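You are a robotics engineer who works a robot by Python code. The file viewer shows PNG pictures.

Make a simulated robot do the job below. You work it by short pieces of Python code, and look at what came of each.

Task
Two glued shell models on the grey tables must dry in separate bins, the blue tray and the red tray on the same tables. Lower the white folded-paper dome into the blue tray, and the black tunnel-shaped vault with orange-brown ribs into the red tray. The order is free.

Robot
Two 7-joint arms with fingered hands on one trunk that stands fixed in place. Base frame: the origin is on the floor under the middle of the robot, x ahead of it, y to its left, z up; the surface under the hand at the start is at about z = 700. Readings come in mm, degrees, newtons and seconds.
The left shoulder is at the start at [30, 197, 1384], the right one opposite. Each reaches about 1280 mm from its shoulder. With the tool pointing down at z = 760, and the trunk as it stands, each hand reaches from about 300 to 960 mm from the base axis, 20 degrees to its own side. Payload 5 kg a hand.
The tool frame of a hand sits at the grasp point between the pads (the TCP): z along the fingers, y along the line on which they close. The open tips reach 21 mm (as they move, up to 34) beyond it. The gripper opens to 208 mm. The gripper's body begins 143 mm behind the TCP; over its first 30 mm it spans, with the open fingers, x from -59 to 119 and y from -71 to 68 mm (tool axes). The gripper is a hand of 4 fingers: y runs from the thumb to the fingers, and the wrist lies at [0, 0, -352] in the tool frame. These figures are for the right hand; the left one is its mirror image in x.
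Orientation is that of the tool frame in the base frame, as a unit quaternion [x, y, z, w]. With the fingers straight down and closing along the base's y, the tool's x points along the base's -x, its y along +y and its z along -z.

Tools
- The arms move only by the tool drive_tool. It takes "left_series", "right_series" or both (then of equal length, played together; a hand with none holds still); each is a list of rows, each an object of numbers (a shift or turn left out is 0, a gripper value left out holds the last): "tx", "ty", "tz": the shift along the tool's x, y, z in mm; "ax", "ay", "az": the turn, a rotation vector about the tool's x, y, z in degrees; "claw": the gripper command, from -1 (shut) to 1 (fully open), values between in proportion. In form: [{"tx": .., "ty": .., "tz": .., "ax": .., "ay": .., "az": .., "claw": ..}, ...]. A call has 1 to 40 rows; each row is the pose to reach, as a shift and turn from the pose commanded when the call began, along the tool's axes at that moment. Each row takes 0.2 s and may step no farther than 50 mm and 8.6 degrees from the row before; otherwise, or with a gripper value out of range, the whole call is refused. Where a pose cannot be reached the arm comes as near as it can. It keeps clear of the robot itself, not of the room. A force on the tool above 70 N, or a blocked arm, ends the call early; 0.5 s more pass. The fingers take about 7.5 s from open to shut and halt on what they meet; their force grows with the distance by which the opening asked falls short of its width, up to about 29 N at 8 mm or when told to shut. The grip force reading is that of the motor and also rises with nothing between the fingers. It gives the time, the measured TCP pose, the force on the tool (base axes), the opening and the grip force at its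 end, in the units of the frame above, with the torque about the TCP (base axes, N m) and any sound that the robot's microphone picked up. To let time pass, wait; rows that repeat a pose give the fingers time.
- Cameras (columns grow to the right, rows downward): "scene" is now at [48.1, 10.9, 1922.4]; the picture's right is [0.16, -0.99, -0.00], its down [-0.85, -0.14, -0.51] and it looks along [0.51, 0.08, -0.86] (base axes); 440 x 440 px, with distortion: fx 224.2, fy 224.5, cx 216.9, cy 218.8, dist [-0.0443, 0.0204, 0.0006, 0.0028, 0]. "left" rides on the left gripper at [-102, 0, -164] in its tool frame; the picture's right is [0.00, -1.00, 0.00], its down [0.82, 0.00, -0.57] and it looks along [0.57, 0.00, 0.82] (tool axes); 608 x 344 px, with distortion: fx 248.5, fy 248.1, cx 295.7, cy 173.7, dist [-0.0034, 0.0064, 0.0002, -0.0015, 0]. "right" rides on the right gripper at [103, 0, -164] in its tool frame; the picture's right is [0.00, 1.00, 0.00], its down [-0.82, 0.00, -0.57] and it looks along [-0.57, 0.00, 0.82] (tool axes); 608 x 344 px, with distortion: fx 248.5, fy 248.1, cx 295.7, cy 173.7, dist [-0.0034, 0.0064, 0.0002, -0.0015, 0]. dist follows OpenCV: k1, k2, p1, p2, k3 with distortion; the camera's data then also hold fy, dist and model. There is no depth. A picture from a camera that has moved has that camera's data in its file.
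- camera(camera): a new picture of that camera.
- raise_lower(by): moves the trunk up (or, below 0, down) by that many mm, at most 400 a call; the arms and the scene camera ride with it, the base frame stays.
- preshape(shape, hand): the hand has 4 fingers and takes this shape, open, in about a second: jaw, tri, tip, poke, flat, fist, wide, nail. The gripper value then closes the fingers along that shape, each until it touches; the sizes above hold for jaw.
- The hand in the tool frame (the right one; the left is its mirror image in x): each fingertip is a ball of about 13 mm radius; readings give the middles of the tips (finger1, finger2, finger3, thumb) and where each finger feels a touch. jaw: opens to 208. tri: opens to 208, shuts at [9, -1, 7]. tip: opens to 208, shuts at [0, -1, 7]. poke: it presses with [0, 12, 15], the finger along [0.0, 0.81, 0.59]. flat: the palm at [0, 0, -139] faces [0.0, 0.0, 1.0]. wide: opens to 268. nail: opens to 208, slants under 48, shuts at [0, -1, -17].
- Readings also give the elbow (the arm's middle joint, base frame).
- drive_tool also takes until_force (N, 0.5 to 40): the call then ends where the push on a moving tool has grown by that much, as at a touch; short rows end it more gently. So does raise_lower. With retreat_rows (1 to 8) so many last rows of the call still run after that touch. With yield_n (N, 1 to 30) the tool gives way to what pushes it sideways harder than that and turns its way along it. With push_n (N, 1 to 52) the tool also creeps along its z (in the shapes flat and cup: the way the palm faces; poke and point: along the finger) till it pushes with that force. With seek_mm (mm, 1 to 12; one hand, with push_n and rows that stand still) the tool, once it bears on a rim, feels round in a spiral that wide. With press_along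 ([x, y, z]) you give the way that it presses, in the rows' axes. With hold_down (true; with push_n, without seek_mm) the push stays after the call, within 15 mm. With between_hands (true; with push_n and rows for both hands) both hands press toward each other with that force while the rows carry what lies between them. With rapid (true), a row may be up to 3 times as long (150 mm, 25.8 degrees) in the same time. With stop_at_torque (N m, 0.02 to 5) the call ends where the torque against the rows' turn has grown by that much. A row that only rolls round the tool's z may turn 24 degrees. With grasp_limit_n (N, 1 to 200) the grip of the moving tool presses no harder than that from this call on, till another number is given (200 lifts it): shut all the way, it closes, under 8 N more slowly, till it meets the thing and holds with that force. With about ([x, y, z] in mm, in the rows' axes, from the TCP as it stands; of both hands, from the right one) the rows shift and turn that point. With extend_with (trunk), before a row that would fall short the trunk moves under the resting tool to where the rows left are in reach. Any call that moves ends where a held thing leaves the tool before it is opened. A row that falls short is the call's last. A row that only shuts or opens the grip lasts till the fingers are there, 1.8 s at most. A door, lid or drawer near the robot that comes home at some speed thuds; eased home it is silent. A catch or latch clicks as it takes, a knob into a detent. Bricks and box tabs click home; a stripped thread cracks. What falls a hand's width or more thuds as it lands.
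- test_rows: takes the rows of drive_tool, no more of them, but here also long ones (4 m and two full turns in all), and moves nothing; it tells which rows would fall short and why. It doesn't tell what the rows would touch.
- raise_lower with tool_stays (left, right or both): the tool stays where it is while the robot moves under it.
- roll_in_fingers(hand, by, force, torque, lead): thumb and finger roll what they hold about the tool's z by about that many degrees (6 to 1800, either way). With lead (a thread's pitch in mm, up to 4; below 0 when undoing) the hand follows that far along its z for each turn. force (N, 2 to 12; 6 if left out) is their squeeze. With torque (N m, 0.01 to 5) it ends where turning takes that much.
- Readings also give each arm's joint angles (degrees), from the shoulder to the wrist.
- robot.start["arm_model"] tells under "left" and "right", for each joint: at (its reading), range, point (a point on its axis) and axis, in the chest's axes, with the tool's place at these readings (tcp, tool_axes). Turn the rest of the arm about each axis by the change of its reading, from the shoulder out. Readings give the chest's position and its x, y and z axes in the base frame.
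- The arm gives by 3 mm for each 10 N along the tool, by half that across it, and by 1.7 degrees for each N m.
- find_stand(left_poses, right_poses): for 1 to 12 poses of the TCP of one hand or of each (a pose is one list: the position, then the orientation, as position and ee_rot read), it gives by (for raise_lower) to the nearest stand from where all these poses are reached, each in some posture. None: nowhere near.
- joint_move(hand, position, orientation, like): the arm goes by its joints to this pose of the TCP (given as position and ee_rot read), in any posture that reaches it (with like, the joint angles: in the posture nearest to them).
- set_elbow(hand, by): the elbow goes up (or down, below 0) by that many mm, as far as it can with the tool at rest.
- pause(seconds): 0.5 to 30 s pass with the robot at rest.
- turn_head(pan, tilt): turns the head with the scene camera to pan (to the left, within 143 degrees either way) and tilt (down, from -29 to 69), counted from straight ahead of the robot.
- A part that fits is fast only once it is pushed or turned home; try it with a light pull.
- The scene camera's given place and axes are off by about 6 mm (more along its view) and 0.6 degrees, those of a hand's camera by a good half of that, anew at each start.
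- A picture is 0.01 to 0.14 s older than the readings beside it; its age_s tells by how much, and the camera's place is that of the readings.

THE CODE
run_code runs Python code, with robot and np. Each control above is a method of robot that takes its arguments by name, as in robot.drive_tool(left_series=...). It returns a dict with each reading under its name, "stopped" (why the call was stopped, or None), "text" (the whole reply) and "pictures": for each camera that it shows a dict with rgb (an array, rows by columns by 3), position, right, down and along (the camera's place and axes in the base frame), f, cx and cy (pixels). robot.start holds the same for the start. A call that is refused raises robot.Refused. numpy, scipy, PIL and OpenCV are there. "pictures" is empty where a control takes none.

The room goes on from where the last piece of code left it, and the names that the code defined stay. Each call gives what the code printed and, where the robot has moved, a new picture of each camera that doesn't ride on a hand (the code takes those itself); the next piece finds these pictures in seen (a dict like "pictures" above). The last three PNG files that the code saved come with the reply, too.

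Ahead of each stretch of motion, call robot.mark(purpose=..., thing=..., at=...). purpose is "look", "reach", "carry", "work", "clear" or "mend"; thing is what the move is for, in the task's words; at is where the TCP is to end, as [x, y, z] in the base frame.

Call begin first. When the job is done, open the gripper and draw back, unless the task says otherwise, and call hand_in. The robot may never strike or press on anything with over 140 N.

Request:
begin()

```text
The code runs in /workdir/runs/start0.
clock: 0.0
left_position: [775.3, 462.4, 949.1]
left_ee_rot: [0.0, 1.0, 0.0, -0.001]
left_wrist_force: [0.0, -0.3, 0.4]
left_torque: [-0.03, -0.01, -0.02]
left_width: 207.6
left_gripper_force: 0.2
left_shape: jaw
left_fingertips: [[-37.1, 116.9, 7.9], [-0.6, 117.0, 7.8], [36.5, 117.1, 7.5], [-0.3, -120.1, 4.9]]
left_joint angles: [10.6, 54.9, -17.4, 73.1, -6.3, 46.2, 74.2]
left_elbow: [437.3, 364.9, 1578.5]
right_position: [493.0, -521.8, 979.6]
right_ee_rot: [0.0, 1.0, 0.0, -0.001]
right_wrist_force: [0.0, 0.2, 0.7]
right_torque: [0.0, -0.02, -0.01]
right_width: 207.7
right_gripper_force: 0.0
right_shape: jaw
right_fingertips: [[37.4, 116.4, 9.3], [0.1, 115.4, 8.9], [-37.7, 115.5, 8.9], [-0.1, -118.5, 6.0]]
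right_joint angles: [32.1, 28.7, -3.7, 115.8, -32.7, 27.4, -97.1]
right_elbow: [258.6, -470.1, 1710.0]
trunk travel left (down, up): [-236.0, 254.0]
chest position: [5.2, 0.0, 1381.5]
chest axes: [[1.0, 0.0, -0.0041], [0.0, 1.0, 0.0003], [0.0041, -0.0003, 1.0]]
head pan, tilt: [9.3, 59.0]
at 0 s; pictures: scene
```

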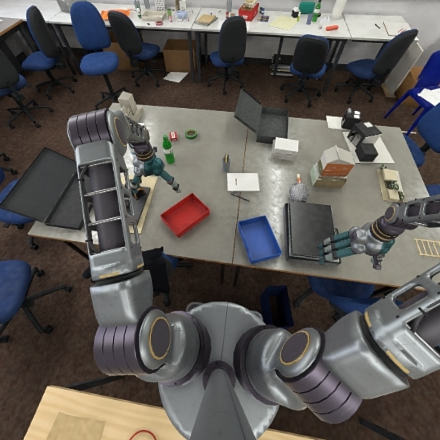

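```python
from PIL import Image
import cv2
print(robot.start.keys())
def save(p,name,s=2,crop=None):
    a=p['rgb']
    if crop: a=a[crop[1]:crop[3],crop[0]:crop[2]]
    im=Image.fromarray(np.asarray(a).astype(np.uint8))
    im=im.resize((int(im.width*s),int(im.height*s)),Image.LANCZOS); im.save(name)
S0=robot.camera(camera='scene')['pictures']['scene']
L0=robot.camera(camera='left')['pictures']['left']
R0=robot.camera(camera='right')['pictures']['right']
for p in (S0,L0,R0): print({k:v for k,v in p.items() if k!='rgb'})
save(S0,'s.png',3);save(L0,'l.png',2);save(R0,'r.png',2)
print(robot.start['arm_model'])
```

```text
dict_keys(['stopped', 'text', 'clock', 'left_position', 'left_ee_rot', 'left_wrist_force', 'left_torque', 'left_width', 'left_gripper_force', 'left_shape', 'left_fingertips', 'left_joint angles', 'left_elbow', 'right_position', 'right_ee_rot', 'right_wrist_force', 'right_torque', 'right_width', 'right_gripper_force', 'right_shape', 'right_fingertips', 'right_joint angles', 'right_elbow', 'trunk travel left (down, up)', 'chest position', 'chest axes', 'head pan, tilt', 'pictures', 'arm_model'])
{'position': array([  48.1,   10.9, 1922.4]), 'right': array([ 1.614e-01, -9.869e-01, -9.000e-04]), 'down': array([-0.8477, -0.1381, -0.5122]), 'along': array([ 0.5054,  0.0835, -0.8589]), 'f': 224.2, 'cx': 216.9, 'cy': 218.8, 'fy': 224.5, 'dist': array([-0.0443,  0.0204,  0.0006,  0.0028,  0.    ]), 'model': 'radial', 'age_s': 0.099}
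{'position': array([ 878.1,  461.9, 1112.1]), 'right': array([ 0.0033, -1.    , -0.0015]), 'down': array([-0.8209, -0.0036,  0.571 ]), 'along': array([-5.71e-01, -7.00e-04, -8.21e-01]), 'f': 248.5, 'cx': 295.7, 'cy': 173.7, 'fy': 248.1, 'dist': array([-0.0034,  0.0064,  0.0002, -0.0015,  0.    ]), 'model': 'radial', 'age_s': 0.122}
{'position': array([ 390. , -522.1, 1142.2]), 'right': array([ 0.0037,  1.    , -0.0011]), 'down': array([ 0.8201, -0.0024,  0.5722]), 'along': array([ 0.5722, -0.0031, -0.8201]), 'f': 248.5, 'cx': 295.7, 'cy': 173.7, 'fy': 248.1, 'dist': array([-0.0034,  0.0064,  0.0002, -0.0015,  0.    ]), 'model': 'radial', 'age_s': 0.113}
{'left': {'at': [10.57, 54.95, -17.41, 73.1, -6.33, 46.23, 74.19], 'range': [[-129.0, 129.0], [-84.0, 118.0], [-147.0, 147.0], [2.0, 147.0], [-164.0, 164.0], [-115.0, 115.0], [-172.0, 172.0]], 'point': [[25.0, 136.2, -165.4], [24.4, 197.3, 1.8], [139.6, 245.8, 72.3], [429.4, 363.5, 199.4], [555.3, 403.9, 133.4], [765.4, 462.9, -72.9], [765.9, 462.9, -142.9]], 'axis': [[-0.0038, 0.3432, 0.9393], [-0.1821, 0.9233, -0.3381], [-0.8028, -0.3382, -0.4911], [-0.3437, 0.9355, -0.0824], [-0.6997, -0.1965, 0.6869], [-0.2725, 0.9621, -0.0023], [-0.0072, 0.0004, 1.0]], 'slides': [False, False, False, False, False, False, False], 'tcp': [767.9, 462.8, -425.0], 'tool_axes': [[-1.0, -0.0001, -0.0072], [-0.0001, 1.0, -0.0004], [0.0072, -0.0004, -1.0]]}, 'right': {'at': [32.1, 28.68, -3.71, 115.81, -32.68, 27.42, -97.06], 'range': [[-129.0, 129.0], [-84.0, 118.0], [-147.0, 147.0], [2.0, 147.0], [-164.0, 164.0], [-115.0, 115.0], [-172.0, 172.0]], 'point': [[25.0, -135.5, -165.3], [24.4, -196.5, 1.9], [82.3, -274.0, 107.9], [248.0, -468.9, 328.2], [342.5, -504.0, 220.2], [481.6, -521.0, -45.4], [482.1, -521.1, -115.4]], 'axis': [[0.0038, 0.3426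, -0.9395], [0.5302, 0.7958, 0.2924], [0.4036, -0.5402, 0.7385], [0.5773, 0.7765, 0.2525], [0.4633, -0.0569, -0.8844], [0.1229, 0.9924, 0.0006], [0.0071, -0.0003, -1.0]], 'slides': [False, False, False, False, False, False, False], 'tcp': [484.1, -521.1, -397.6], 'tool_axes': [[-1.0, -0.0001, -0.0071], [-0.0001, 1.0, -0.0003], [0.0071, -0.0003, -1.0]]}}
at 0 s; pictures: s.png, l.png, r.png
```

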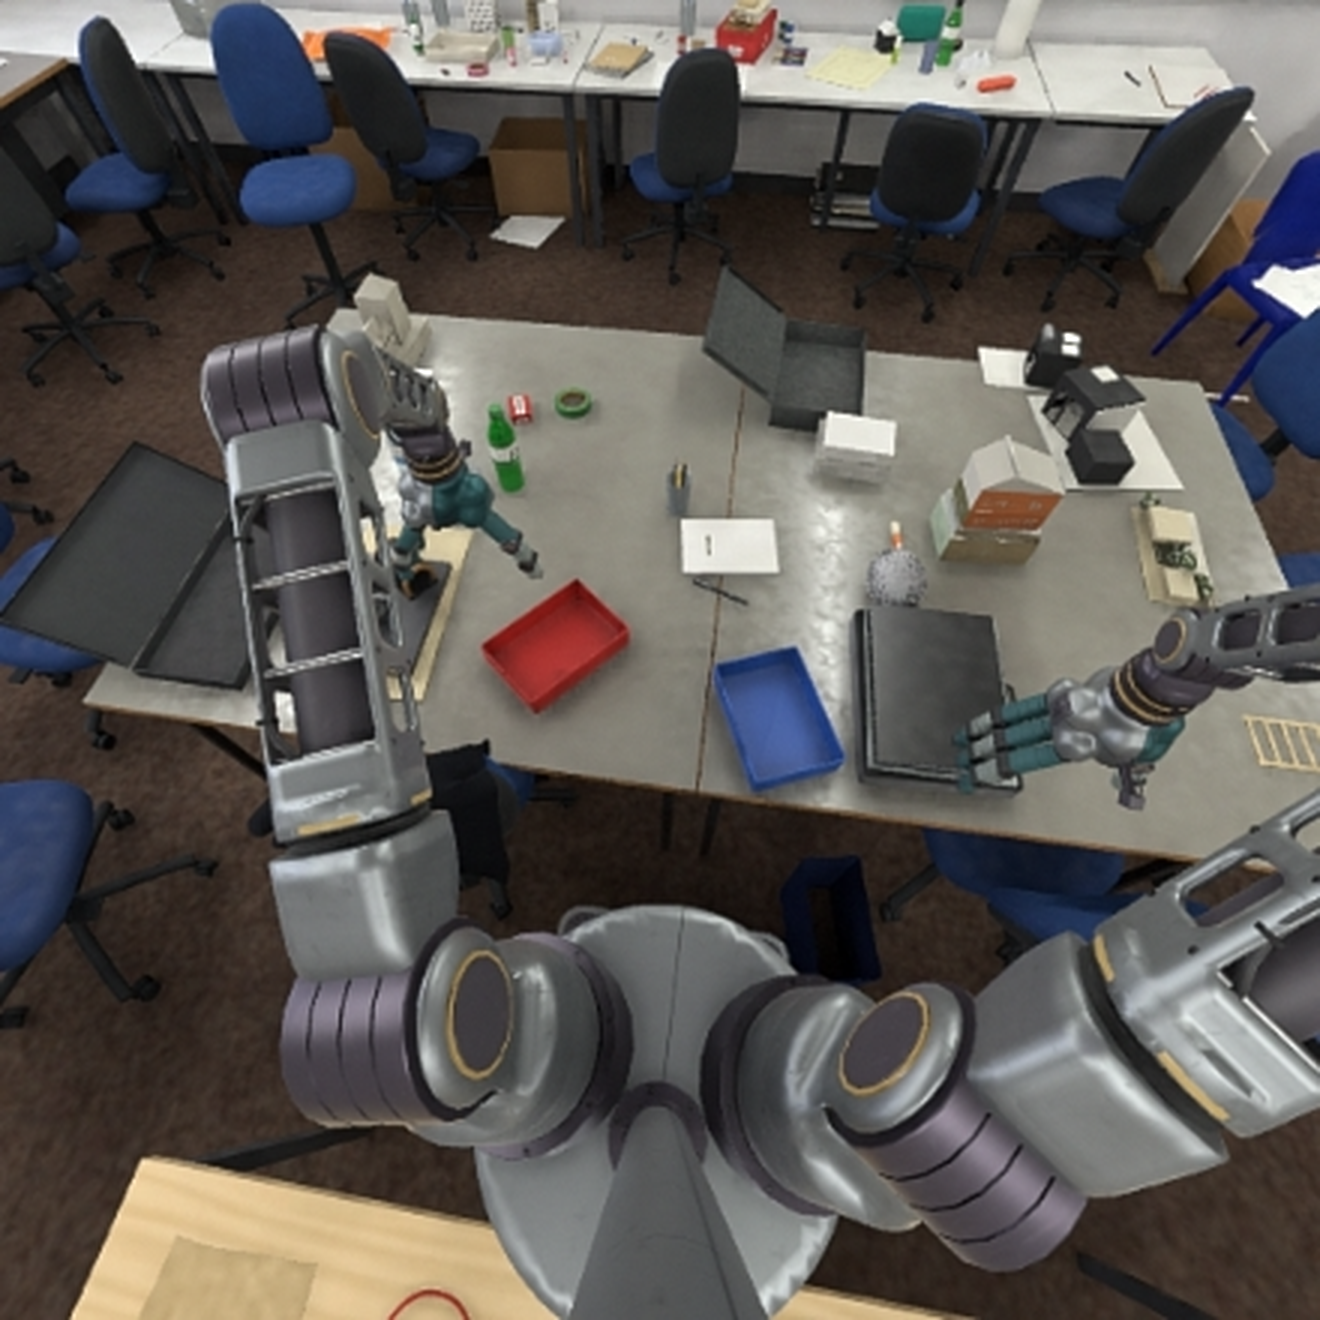

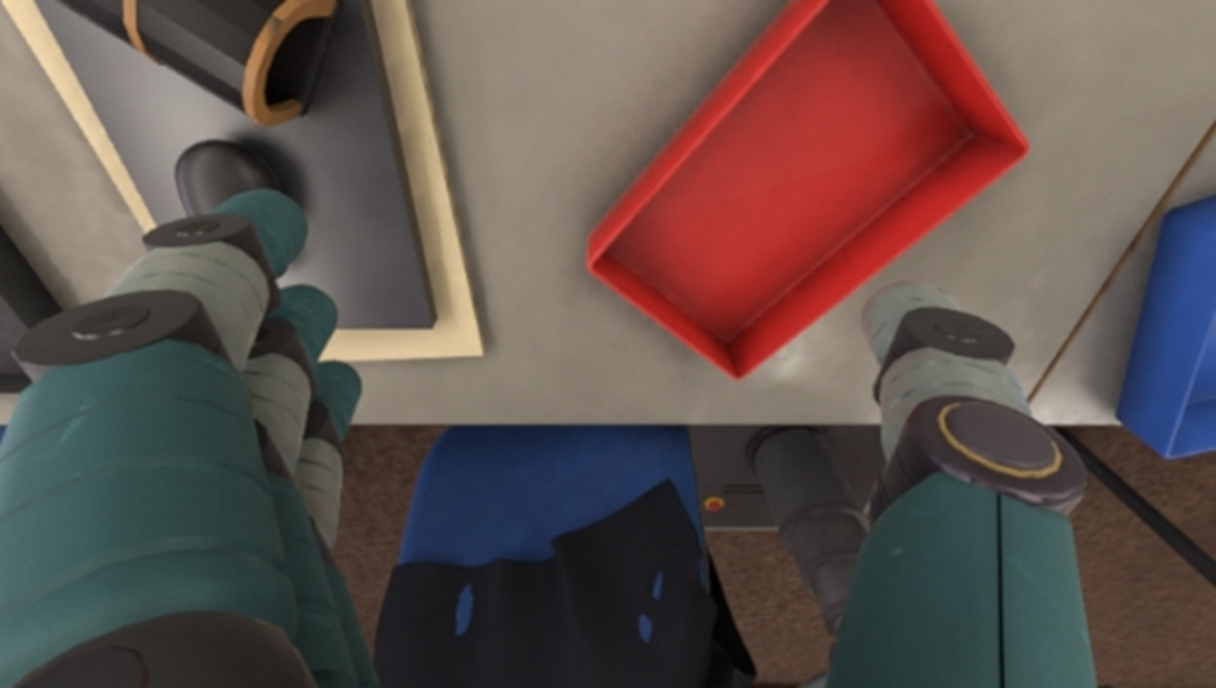

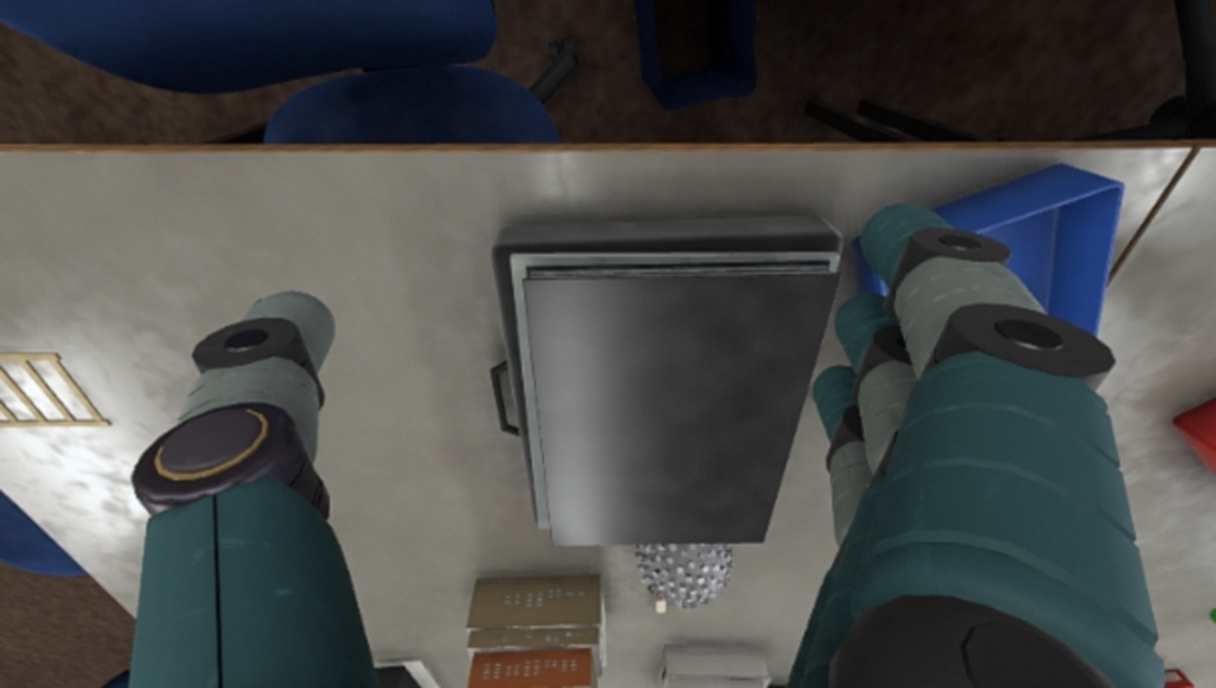

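```python
def K(p): return np.array([[p['f'],0,p['cx']],[0,p['fy'],p['cy']],[0,0,1]])
def ray(p,u,v):
    n=cv2.undistortPoints(np.array([[[u,v]]],float),K(p),np.array(p['dist'])).ravel()
    d=n[0]*np.array(p['right'])+n[1]*np.array(p['down'])+np.array(p['along'])
    return d/np.linalg.norm(d)
def onz(p,u,v,z=700):
    d=ray(p,u,v);o=np.array(p['position']);return o+d*(z-o[2])/d[2]
def proj(p,X):
    X=np.atleast_2d(np.array(X,float))-np.array(p['position'])
    Rm=np.array([p['right'],p['down'],p['along']])
    c=X@Rm.T
    return cv2.projectPoints(c,np.zeros(3),np.zeros(3),K(p),np.array(p['dist']))[0].reshape(-1,2)
def tri(*obs):
    A=np.zeros((3,3));b=np.zeros(3)
    for p,u,v in obs:
        d=ray(p,u,v);M=np.eye(3)-np.outer(d,d);A+=M;b+=M@np.array(p['position'])
    X=np.linalg.solve(A,b)
    res=[np.linalg.norm(np.cross(X-np.array(p['position']),ray(p,u,v))) for p,u,v in obs]
    return X.round(1),np.round(res,1)
np.set_printoptions(suppress=True,precision=2)
def avg(cam,n=6):
    ps=[robot.camera(camera=cam)['pictures'][cam] for i in range(n)]
    p=dict(ps[-1]);p['rgb']=np.mean([q['rgb'].astype(float) for q in ps],0).round().astype(np.uint8);return p
S0=avg('scene')
save(S0,'a.png',10,(260,150,360,240))
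save(S0,'b.png',9,(100,130,220,250))
save(R0,'c.png',9,(290,250,400,344))
```

```text
at 0 s; pictures: a.png, b.png, c.png
```

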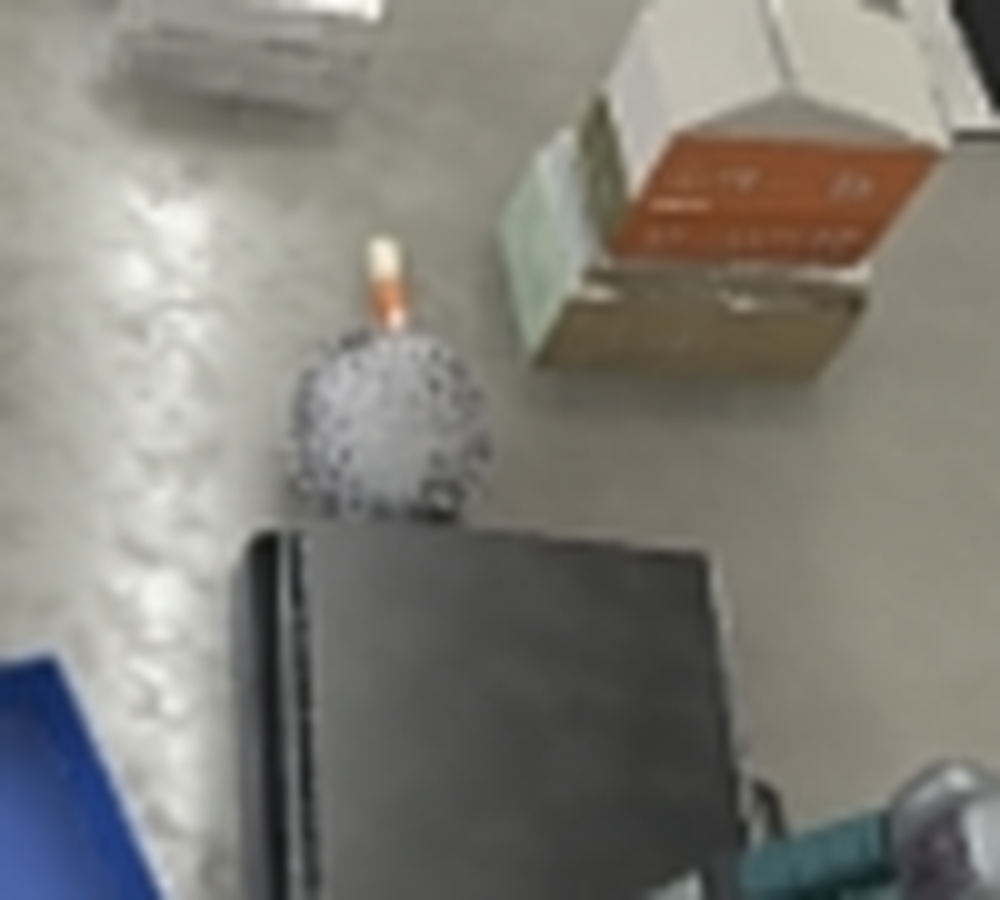

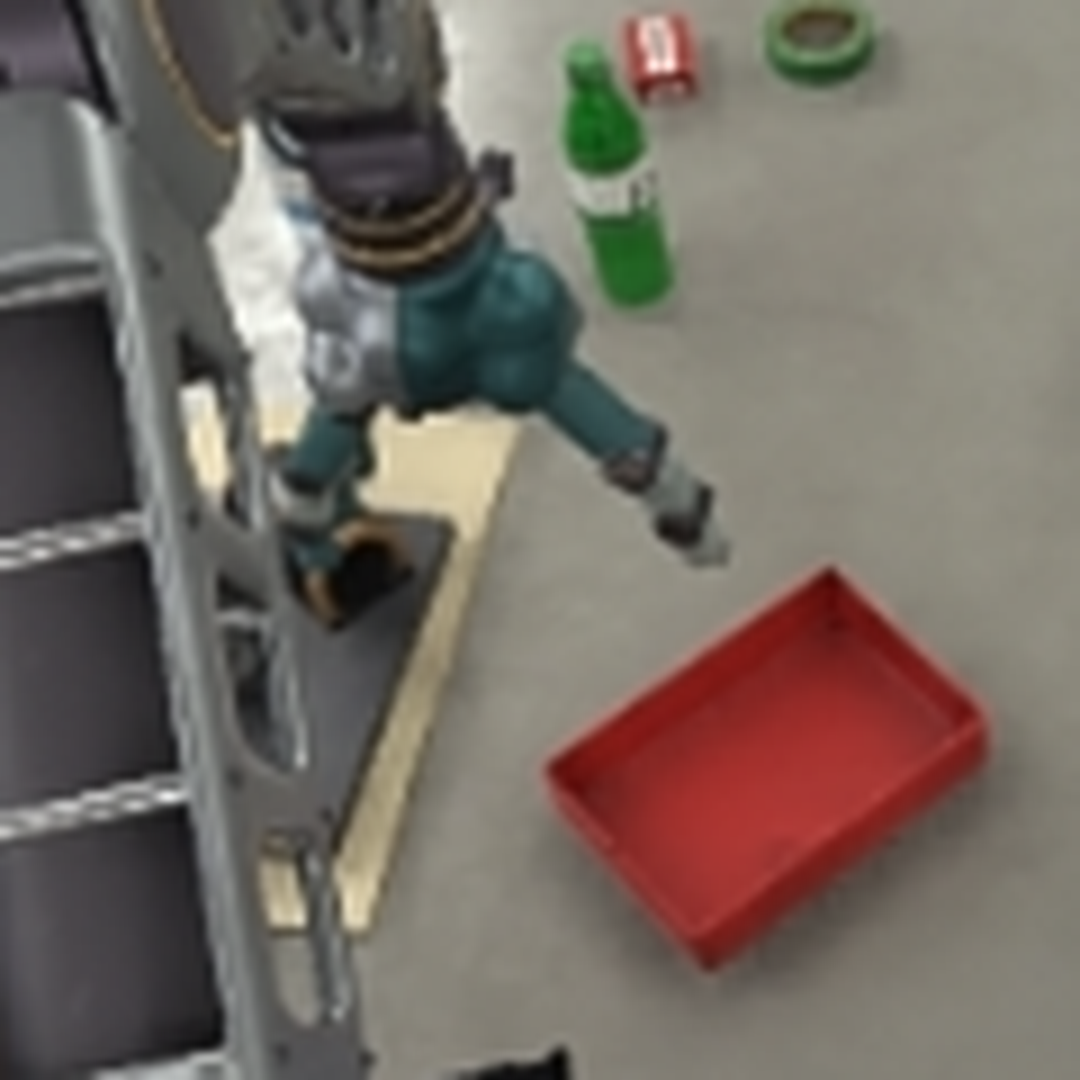

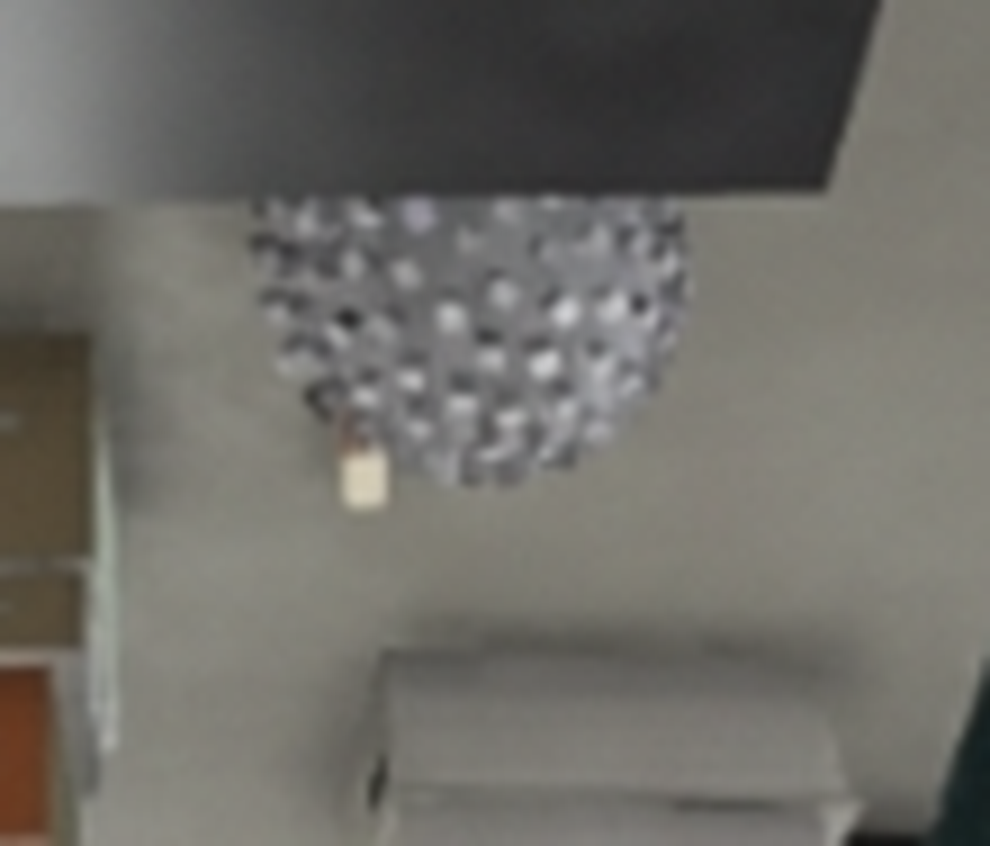

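```python
def c(p,x,y,s,o=(0,0)): return (p,o[0]+(x+.5)/s-.5,o[1]+(y+.5)/s-.5)
A=lambda x,y:c(S0,x,y,10,(260,150)); B=lambda x,y:c(S0,x,y,9,(100,130)); C=lambda x,y:c(R0,x,y,9,(290,250))
Lc=lambda x,y:c(L0,x,y,2); Rc=lambda x,y:c(R0,x,y,2); Sc=lambda x,y:c(S0,x,y,3)
print('red rim left',tri(B(543,772),Lc(588,267)))
print('red rim near',tri(B(700,945),Lc(738,379)))
print('red rim right',tri(B(992,714),Lc(1029,148)))
print('red far',onz(*B(833,565),765))
print('board corner',tri(B(367,935),Lc(483,355)))
print('vault foot near',tri(B(338,628),Lc(300,108)))
print('case far left',tri(A(302,532),Rc(765,541)))
print('case far right',tri(A(707,553),Rc(553,545)))
print('dome centre',tri(A(390,432),C(470,265)))
print('glue end',tri(A(383,238),C(365,508)))
print('box corner',tri(A(535,366),C(90,335)))
print('blue near left',tri(Sc(755,790),Rc(1123,185)), tri(Sc(755,790),Rc(1123,185),Lc(1168,457)))
print('table seam',tri(Sc(697,790),Rc(1196,148)))
for xy in [(714,664),(797,647),(843,760),(755,790)]: print(onz(*Sc(*xy),760))
print('bottle',onz(*Sc(512,482),700))
save(S0,'a.png',12,(225,200,305,280))
save(L0,'b.png',5,(0,0,240,150))
save(S0,'c.png',20,(115,165,165,220))
```

```text
red rim left (array([704.8, 469.7, 754.3]), array([5.2, 5.2]))
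red rim near (array([594. , 331.4, 755.5]), array([4., 4.]))
red rim right (array([796.9, 175.7, 764.7]), array([4.7, 4.7]))
red far [900.1  314.23 765.  ]
board corner (array([585.6, 573.2, 706. ]), array([2.2, 2.2]))
vault foot near (array([815.5, 671.3, 724.5]), array([1.7, 1.7]))
case far left (array([ 916.6, -311.7,  780.7]), array([9., 9.]))
case far right (array([ 948.3, -568.4,  767.6]), array([7.1, 7.1]))
dome centre (array([1051.6, -386.7,  721.2]), array([6.9, 6.9]))
glue end (array([1259.2, -399.1,  691.1]), array([9.8, 9.8]))
box corner (array([1165.3, -507. ,  677.3]), array([7.9, 7.9]))
blue near left (array([ 502.4, -105.9,  744.8]), array([8.4, 8.4])) (array([ 500.6, -112.9,  757.5]), array([13.5,  7.2,  8.1]))
table seam (array([496.9,  -2.1, 689.5]), array([0.2, 0.2]))
[736.99  -1.51 760.  ]
[ 803.86 -163.37  760.  ]
[ 571.36 -260.34  760.  ]
[ 487.71 -104.57  760.  ]
bottle [1218.82  561.44  700.  ]
at 0 s; pictures: a.png, b.png, c.png
```

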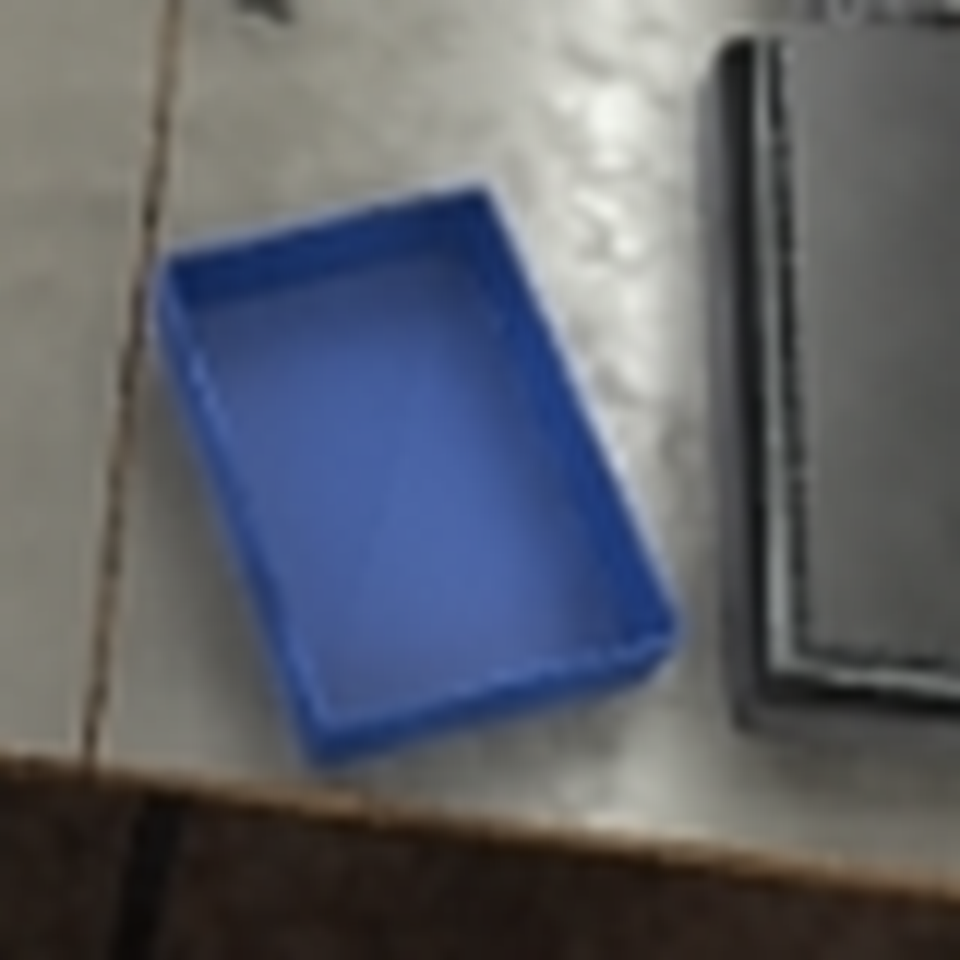

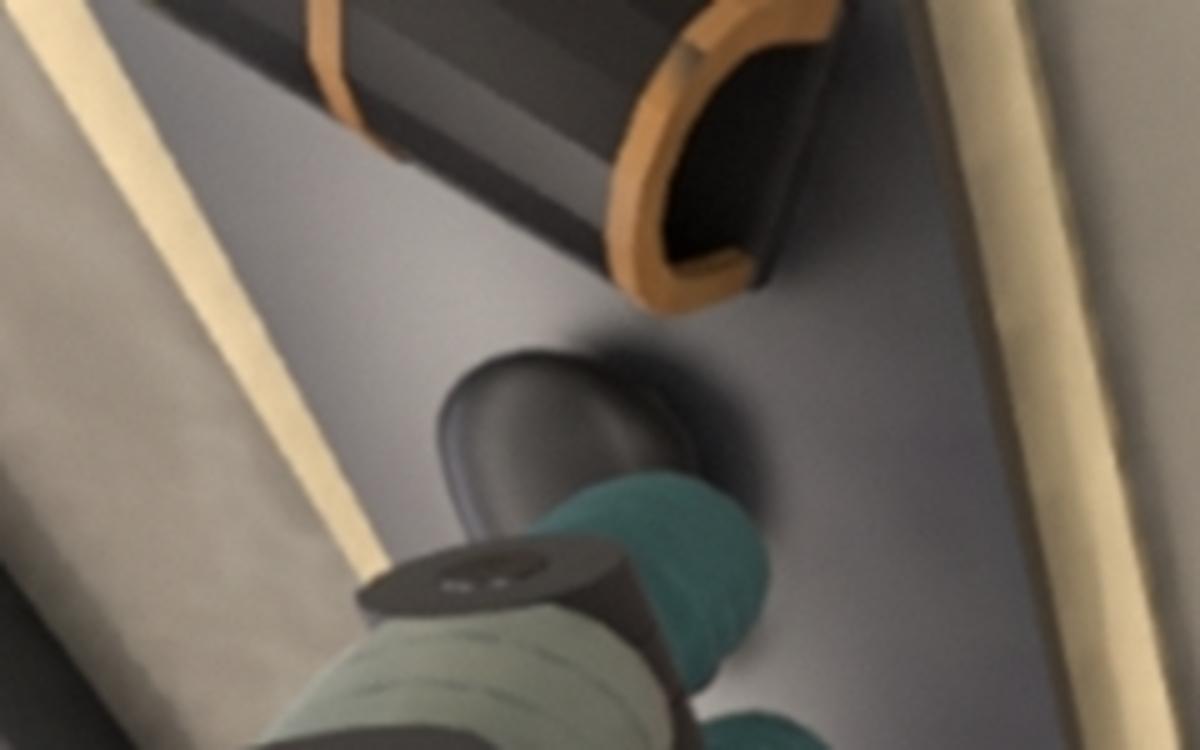

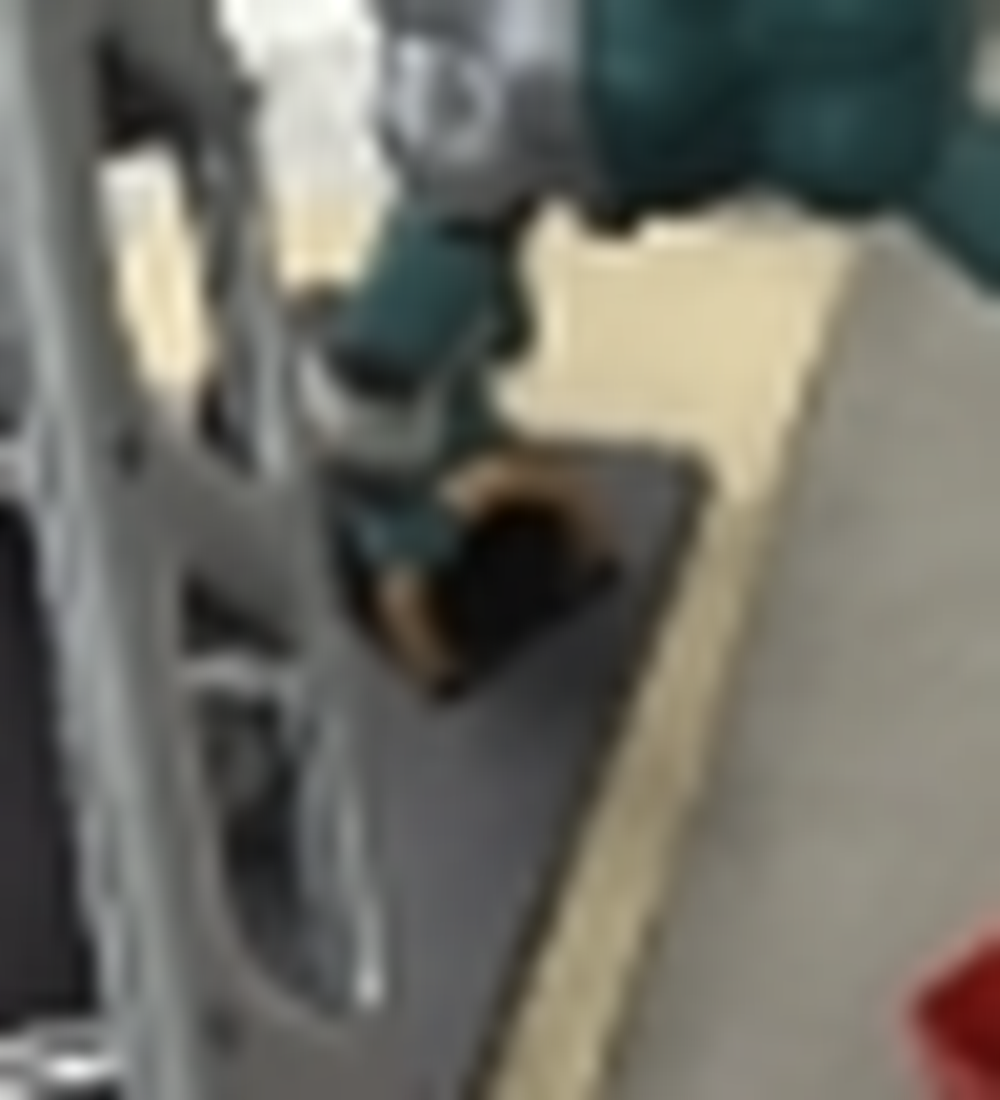

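```python
from scipy.spatial.transform import Rotation as Rot, Slerp
Lb=lambda x,y:c(L0,x,y,5)
for xy in [(765,290),(850,20),(410,163),(150,5),(607,280)]: print(xy,onz(*Lb(*xy),724))
Sv=lambda x,y:c(S0,x,y,20,(115,165))
print(onz(*Sv(448,700),724),onz(*Sv(622,572),724), 'laptop far corner',onz(*Sv(705,455),724))
print('mouse',onz(*Lb(560,450),745))
def ori(head,tilt,roll=0):
    # tool leans toward heading 'head' by tilt; y is at head+90; roll about the heading axis
    R0_=Rot.from_quat([0,1,0,0])
    return Rot.from_euler('z',head,degrees=True)*Rot.from_euler('x',roll,degrees=True)*Rot.from_euler('y',-tilt,degrees=True)*R0_
print(ori(0,25).as_matrix())
def pose(p,R): return [float(v) for v in p]+[float(v) for v in R.as_quat()]
for t in (15,18,21,24,27,30,35):
    r=robot.find_stand(right_poses=[pose([1051,-387,735],ori(-10,t))])
    l=robot.find_stand(left_poses=[pose([899,727,760],ori(60,t))])
    print(t,r['text'],'|',l['text'])
```

```text
(765, 290) [810.52 667.24 724.  ]
(850, 20) [874.6 624.4 724. ]
(410, 163) [841.39 752.51 724.  ]
(150, 5) [875.17 799.84 724.  ]
(607, 280) [812.83 711.25 724.  ]
[814.55 674.2  724.  ] [874.45 633.82 724.  ] laptop far corner [926.99 621.77 724.  ]
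mouse [770.91 729.5  745.  ]
[[-0.91  0.    0.42]
 [ 0.    1.    0.  ]
 [-0.42  0.   -0.91]]
15 by: None | by: None
18 by: None | by: None
21 by: None | by: None
24 by: None | by: None
27 by: None | by: None
30 by: -200.0 | by: -200.0
35 by: -200.0 | by: -200.0
at 0 s; pictures: scene
```

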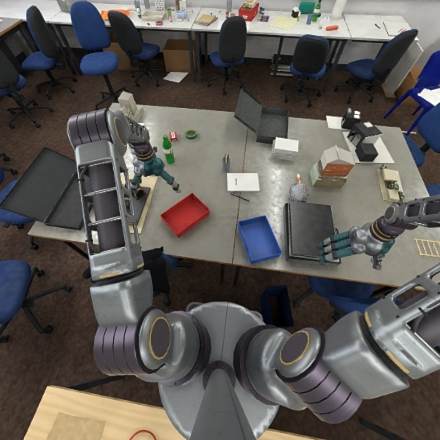

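```python
from scipy.optimize import least_squares
AM=robot.start['arm_model']
def fk(h,q,chest,axes=np.array(robot.start['chest axes'])):
    m=AM[h];Rm=np.eye(3);t=np.zeros(3);pts=[]
    for i in range(7):
        p=np.array(m['point'][i]);a=np.array(m['axis'][i]);a=a/np.linalg.norm(a)
        pts.append(Rm@p+t)
        Ri=Rot.from_rotvec(a*np.radians(q[i]-m['at'][i])).as_matrix()
        t=t+Rm@(p-Ri@p);Rm=Rm@Ri
    P=Rm@np.array(m['tcp'])+t;T=Rm@np.array(m['tool_axes']).T
    Cx=np.array(axes).T
    return Cx@P+chest,Rot.from_matrix(Cx@T),np.array(pts)@Cx.T+chest
def ik(h,p,R,chest,q0):
    m=AM[h];lo,hi=np.array(m['range']).T
    def f(q):
        P,T,_=fk(h,q,chest);return np.r_[P-p,(T*R.inv()).as_rotvec()*1000,0.02*(q-q0)]
    s=least_squares(f,np.clip(q0,lo+1,hi-1),bounds=(lo,hi));return s.x,np.linalg.norm(s.fun[:6])
ch=np.array(robot.start['chest position'])
print(fk('left',AM['left']['at'],ch)[0],fk('right',AM['right']['at'],ch)[0])
for dz in (-200,-230):
  for t in (18,21,24,27,30,35):
    print(dz,t,ik('right',np.array([1051,-387,735]),ori(-10,t),ch+[0,0,dz],np.array(AM['right']['at'])),ik('left',np.array([895,722,760]),ori(56,t),ch+[0,0,dz],np.array(AM['left']['at'])))
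```

```text
[771.36 462.93 953.49] [ 487.67 -520.98  981.76]
-200 18 (array([ 12.85,  87.78,   5.46,  10.8 , -26.25,  59.74, -87.95]), np.float64(12.436422657589397)) (array([ 23.88,  75.77, -25.08,  23.17,  -2.38,  56.63, 120.24]), np.float64(0.031757215503298665))
-200 21 (array([ 13.04,  83.45,   2.94,  20.71, -25.28,  51.69, -85.52]), np.float64(0.07859265049109501)) (array([ 20.12,  71.88, -29.51,  34.67,  -0.5 ,  47.66, 121.15]), np.float64(0.01212268282561401))
-200 24 (array([ 13.02,  77.49,   1.  ,  34.25, -26.45,  41.58, -81.52]), np.float64(0.02754416875980335)) (array([ 17.  ,  70.06, -33.28,  42.01,   0.9 ,  40.85, 122.06]), np.float64(0.007208705780185466))
-200 27 (array([ 12.62,  74.28,  -1.01,  42.24, -27.33,  33.96, -78.6 ]), np.float64(0.017640811387312817)) (array([ 14.04,  69.25, -37.07,  47.73,   2.48,  34.89, 122.88]), np.float64(0.005046286649512127))
-200 30 (array([ 11.82,  72.08,  -3.57,  48.35, -27.78,  27.05, -76.  ]), np.float64(0.01266609101372244)) (array([ 11.14,  69.19, -40.99,  52.46,   4.53,  29.47, 123.49]), np.float64(0.004192170965315707))
-200 35 (array([  9.31,  69.9 ,  -9.71,  56.26, -26.2 ,  16.03, -72.94]), np.float64(0.0081187040296062)) (array([  6.45,  70.44, -47.67,  58.86,   9.32,  21.35, 123.71]), np.float64(0.004246104746022419))
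-230 18 (array([ 12.19,  86.03,   4.97,  10.82, -25.6 ,  61.6 , -88.04]), np.float64(9.421238358685226)) (array([ 22.69,  72.94, -25.67,  25.66,  -2.02,  57.18, 119.9 ]), np.float64(0.025122822863042668))
-230 21 (array([ 12.45,  79.77,   2.64,  24.73, -25.35,  51.62, -84.6 ]), np.float64(0.053612803518307314)) (array([ 19.09,  69.44, -29.8 ,  36.2 ,  -0.5 ,  48.72, 120.77]), np.float64(0.010889590961695233))
-230 24 (array([ 12.38,  74.68,   0.94,  36.41, -26.42,  42.42, -81.14]), np.float64(0.024584913003422873)) (array([ 16.  ,  67.68, -33.47,  43.33,   0.69,  42.04, 121.67]), np.float64(0.006556790039357332))
-230 27 (array([ 11.98,  71.61,  -0.95,  44.04, -27.3 ,  35.01, -78.39]), np.float64(0.01631109679607714)) (array([ 13.04,  66.85, -37.18,  48.97,   2.09,  36.12, 122.49]), np.float64(0.004585983517796164))
-230 30 (array([ 11.2 ,  69.44,  -3.37,  50.01, -27.83,  28.21, -75.89]), np.float64(0.011863285305238927)) (array([ 10.12,  66.75, -41.04,  53.69,   3.95,  30.71, 123.12]), np.float64(0.0038388963420741885))
-230 35 (array([  8.74,  67.23,  -9.25,  57.88, -26.65,  17.3 , -72.77]), np.float64(0.0076485147294369895)) (array([  5.38,  67.92, -47.7 ,  60.14,   8.42,  22.53, 123.39]), np.float64(0.003999946459657719))
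at 0 s; pictures: none, as the robot has not moved
```

```python
robot.mark(purpose='reach',thing='white folded-paper dome',at=[493,-522,980])
st=robot.raise_lower(by=-220,tool_stays='both')
print(st['text'])
S1=avg('scene');save(S1,'s.png',3)
```

```text
clock: 3.9
left_position: [776.4, 463.1, 949.9]
left_ee_rot: [0.0, 1.0, 0.0, -0.001]
left_wrist_force: [0.0, -0.3, 0.0]
left_torque: [0.03, 0.0, -0.02]
left_width: 207.6
left_gripper_force: 0.1
left_shape: jaw
left_fingertips: [[-37.1, 116.9, 7.9], [-0.6, 117.0, 7.8], [36.5, 117.1, 7.5], [-0.3, -120.1, 4.9]]
left_joint angles: [4.5, 40.9, -18.7, 70.7, -7.7, 63.6, 75.0]
left_elbow: [369.4, 352.1, 1464.2]
right_position: [492.8, -521.6, 980.0]
right_ee_rot: [0.0, 1.0, 0.0, -0.001]
right_wrist_force: [0.3, 0.1, -0.8]
right_torque: [-0.01, -0.02, -0.01]
right_width: 207.7
right_gripper_force: 0.1
right_shape: jaw
right_fingertips: [[37.4, 116.4, 9.3], [0.1, 115.4, 8.9], [-37.7, 115.5, 8.9], [-0.1, -118.5, 6.0]]
right_joint angles: [30.8, 9.4, 2.8, 112.0, -23.4, 51.2, -104.5]
right_elbow: [136.5, -413.2, 1579.5]
trunk travel left (down, up): [-16.0, 474.0]
chest position: [3.8, -0.6, 1162.5]
chest axes: [[1.0, 0.0, -0.0036], [0.0, 1.0, 0.0002], [0.0036, -0.0002, 1.0]]
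head pan, tilt: [9.3, 59.0]
at 4 s; pictures: scene, s.png
```

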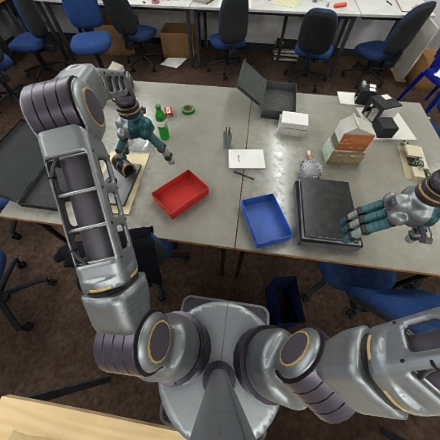

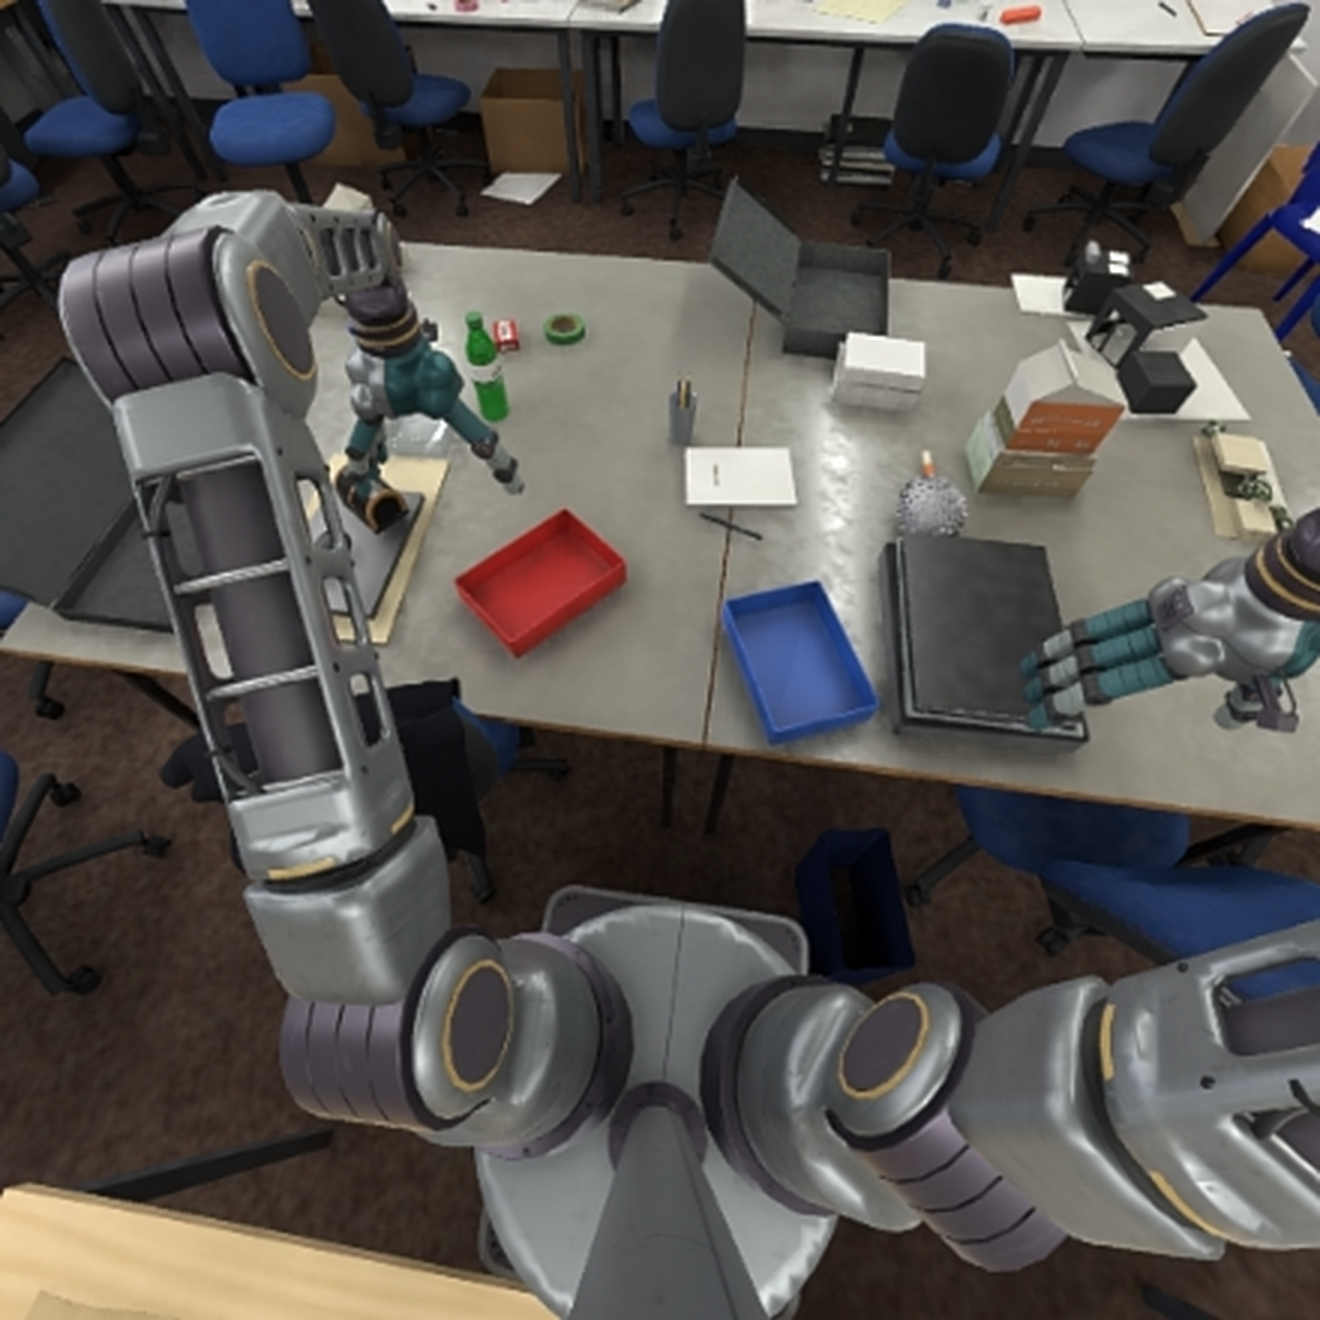

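```python
cmd={h:(np.array(st[h+'_position']),Rot.from_quat(st[h+'_ee_rot'])) for h in ('left','right')}
def row(h,p,R,claw=None):
    p0,R0_=cmd[h];t=R0_.inv().apply(np.array(p,float)-p0);a=(R0_.inv()*R).as_rotvec(degrees=True)
    d=dict(zip(('tx','ty','tz','ax','ay','az'),[float(v) for v in np.r_[t,a]]))
    if claw is not None:d['claw']=float(claw)
    return d
def test(h,wps):
    return robot.test_rows(**{h+'_series':[row(h,p,R) for p,R in wps]})['text']
for t in (20,22,24,27,30):
    print(t,test('right',[([960,-380,900],ori(-10,t)),([1051,-387,735],ori(-10,t))]))
    print(t,test('left',[([850,660,900],ori(56,t)),([895,722,760],ori(56,t))]))
save(S1,'a.png',14,(95,125,165,205))
```

```text
20 every row is in reach
right fingertips at the last pose, as now bent (base frame): [[1039.0, -267.0, 715.0], [1073.0, -273.0, 728.0], [1107.0, -279.0, 741.0], [1031.0, -504.0, 731.0]]
20 every row is in reach
left fingertips at the last pose, as now bent (base frame): [[817.0, 818.0, 766.0], [798.0, 789.0, 754.0], [779.0, 760.0, 741.0], [994.0, 656.0, 756.0]]
22 every row is in reach
right fingertips at the last pose, as now bent (base frame): [[1039.0, -267.0, 714.0], [1073.0, -273.0, 728.0], [1107.0, -279.0, 742.0], [1031.0, -504.0, 731.0]]
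22 every row is in reach
left fingertips at the last pose, as now bent (base frame): [[817.0, 818.0, 768.0], [798.0, 789.0, 754.0], [779.0, 761.0, 740.0], [994.0, 656.0, 756.0]]
24 every row is in reach
right fingertips at the last pose, as now bent (base frame): [[1040.0, -267.0, 713.0], [1073.0, -273.0, 728.0], [1107.0, -279.0, 743.0], [1031.0, -504.0, 731.0]]
24 every row is in reach
left fingertips at the last pose, as now bent (base frame): [[817.0, 817.0, 769.0], [798.0, 789.0, 754.0], [779.0, 761.0, 739.0], [994.0, 656.0, 756.0]]
27 every row is in reach
right fingertips at the last pose, as now bent (base frame): [[1041.0, -268.0, 711.0], [1074.0, -273.0, 728.0], [1106.0, -279.0, 745.0], [1032.0, -504.0, 731.0]]
27 every row is in reach
left fingertips at the last pose, as now bent (base frame): [[817.0, 817.0, 771.0], [799.0, 790.0, 754.0], [780.0, 762.0, 737.0], [995.0, 656.0, 756.0]]
30 every row is in reach
right fingertips at the last pose, as now bent (base frame): [[1043.0, -268.0, 710.0], [1074.0, -273.0, 729.0], [1106.0, -279.0, 747.0], [1032.0, -504.0, 731.0]]
30 every row is in reach
left fingertips at the last pose, as now bent (base frame): [[817.0, 817.0, 773.0], [799.0, 790.0, 754.0], [781.0, 763.0, 736.0], [995.0, 657.0, 756.0]]
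at 4 s; pictures: scene, a.png
```

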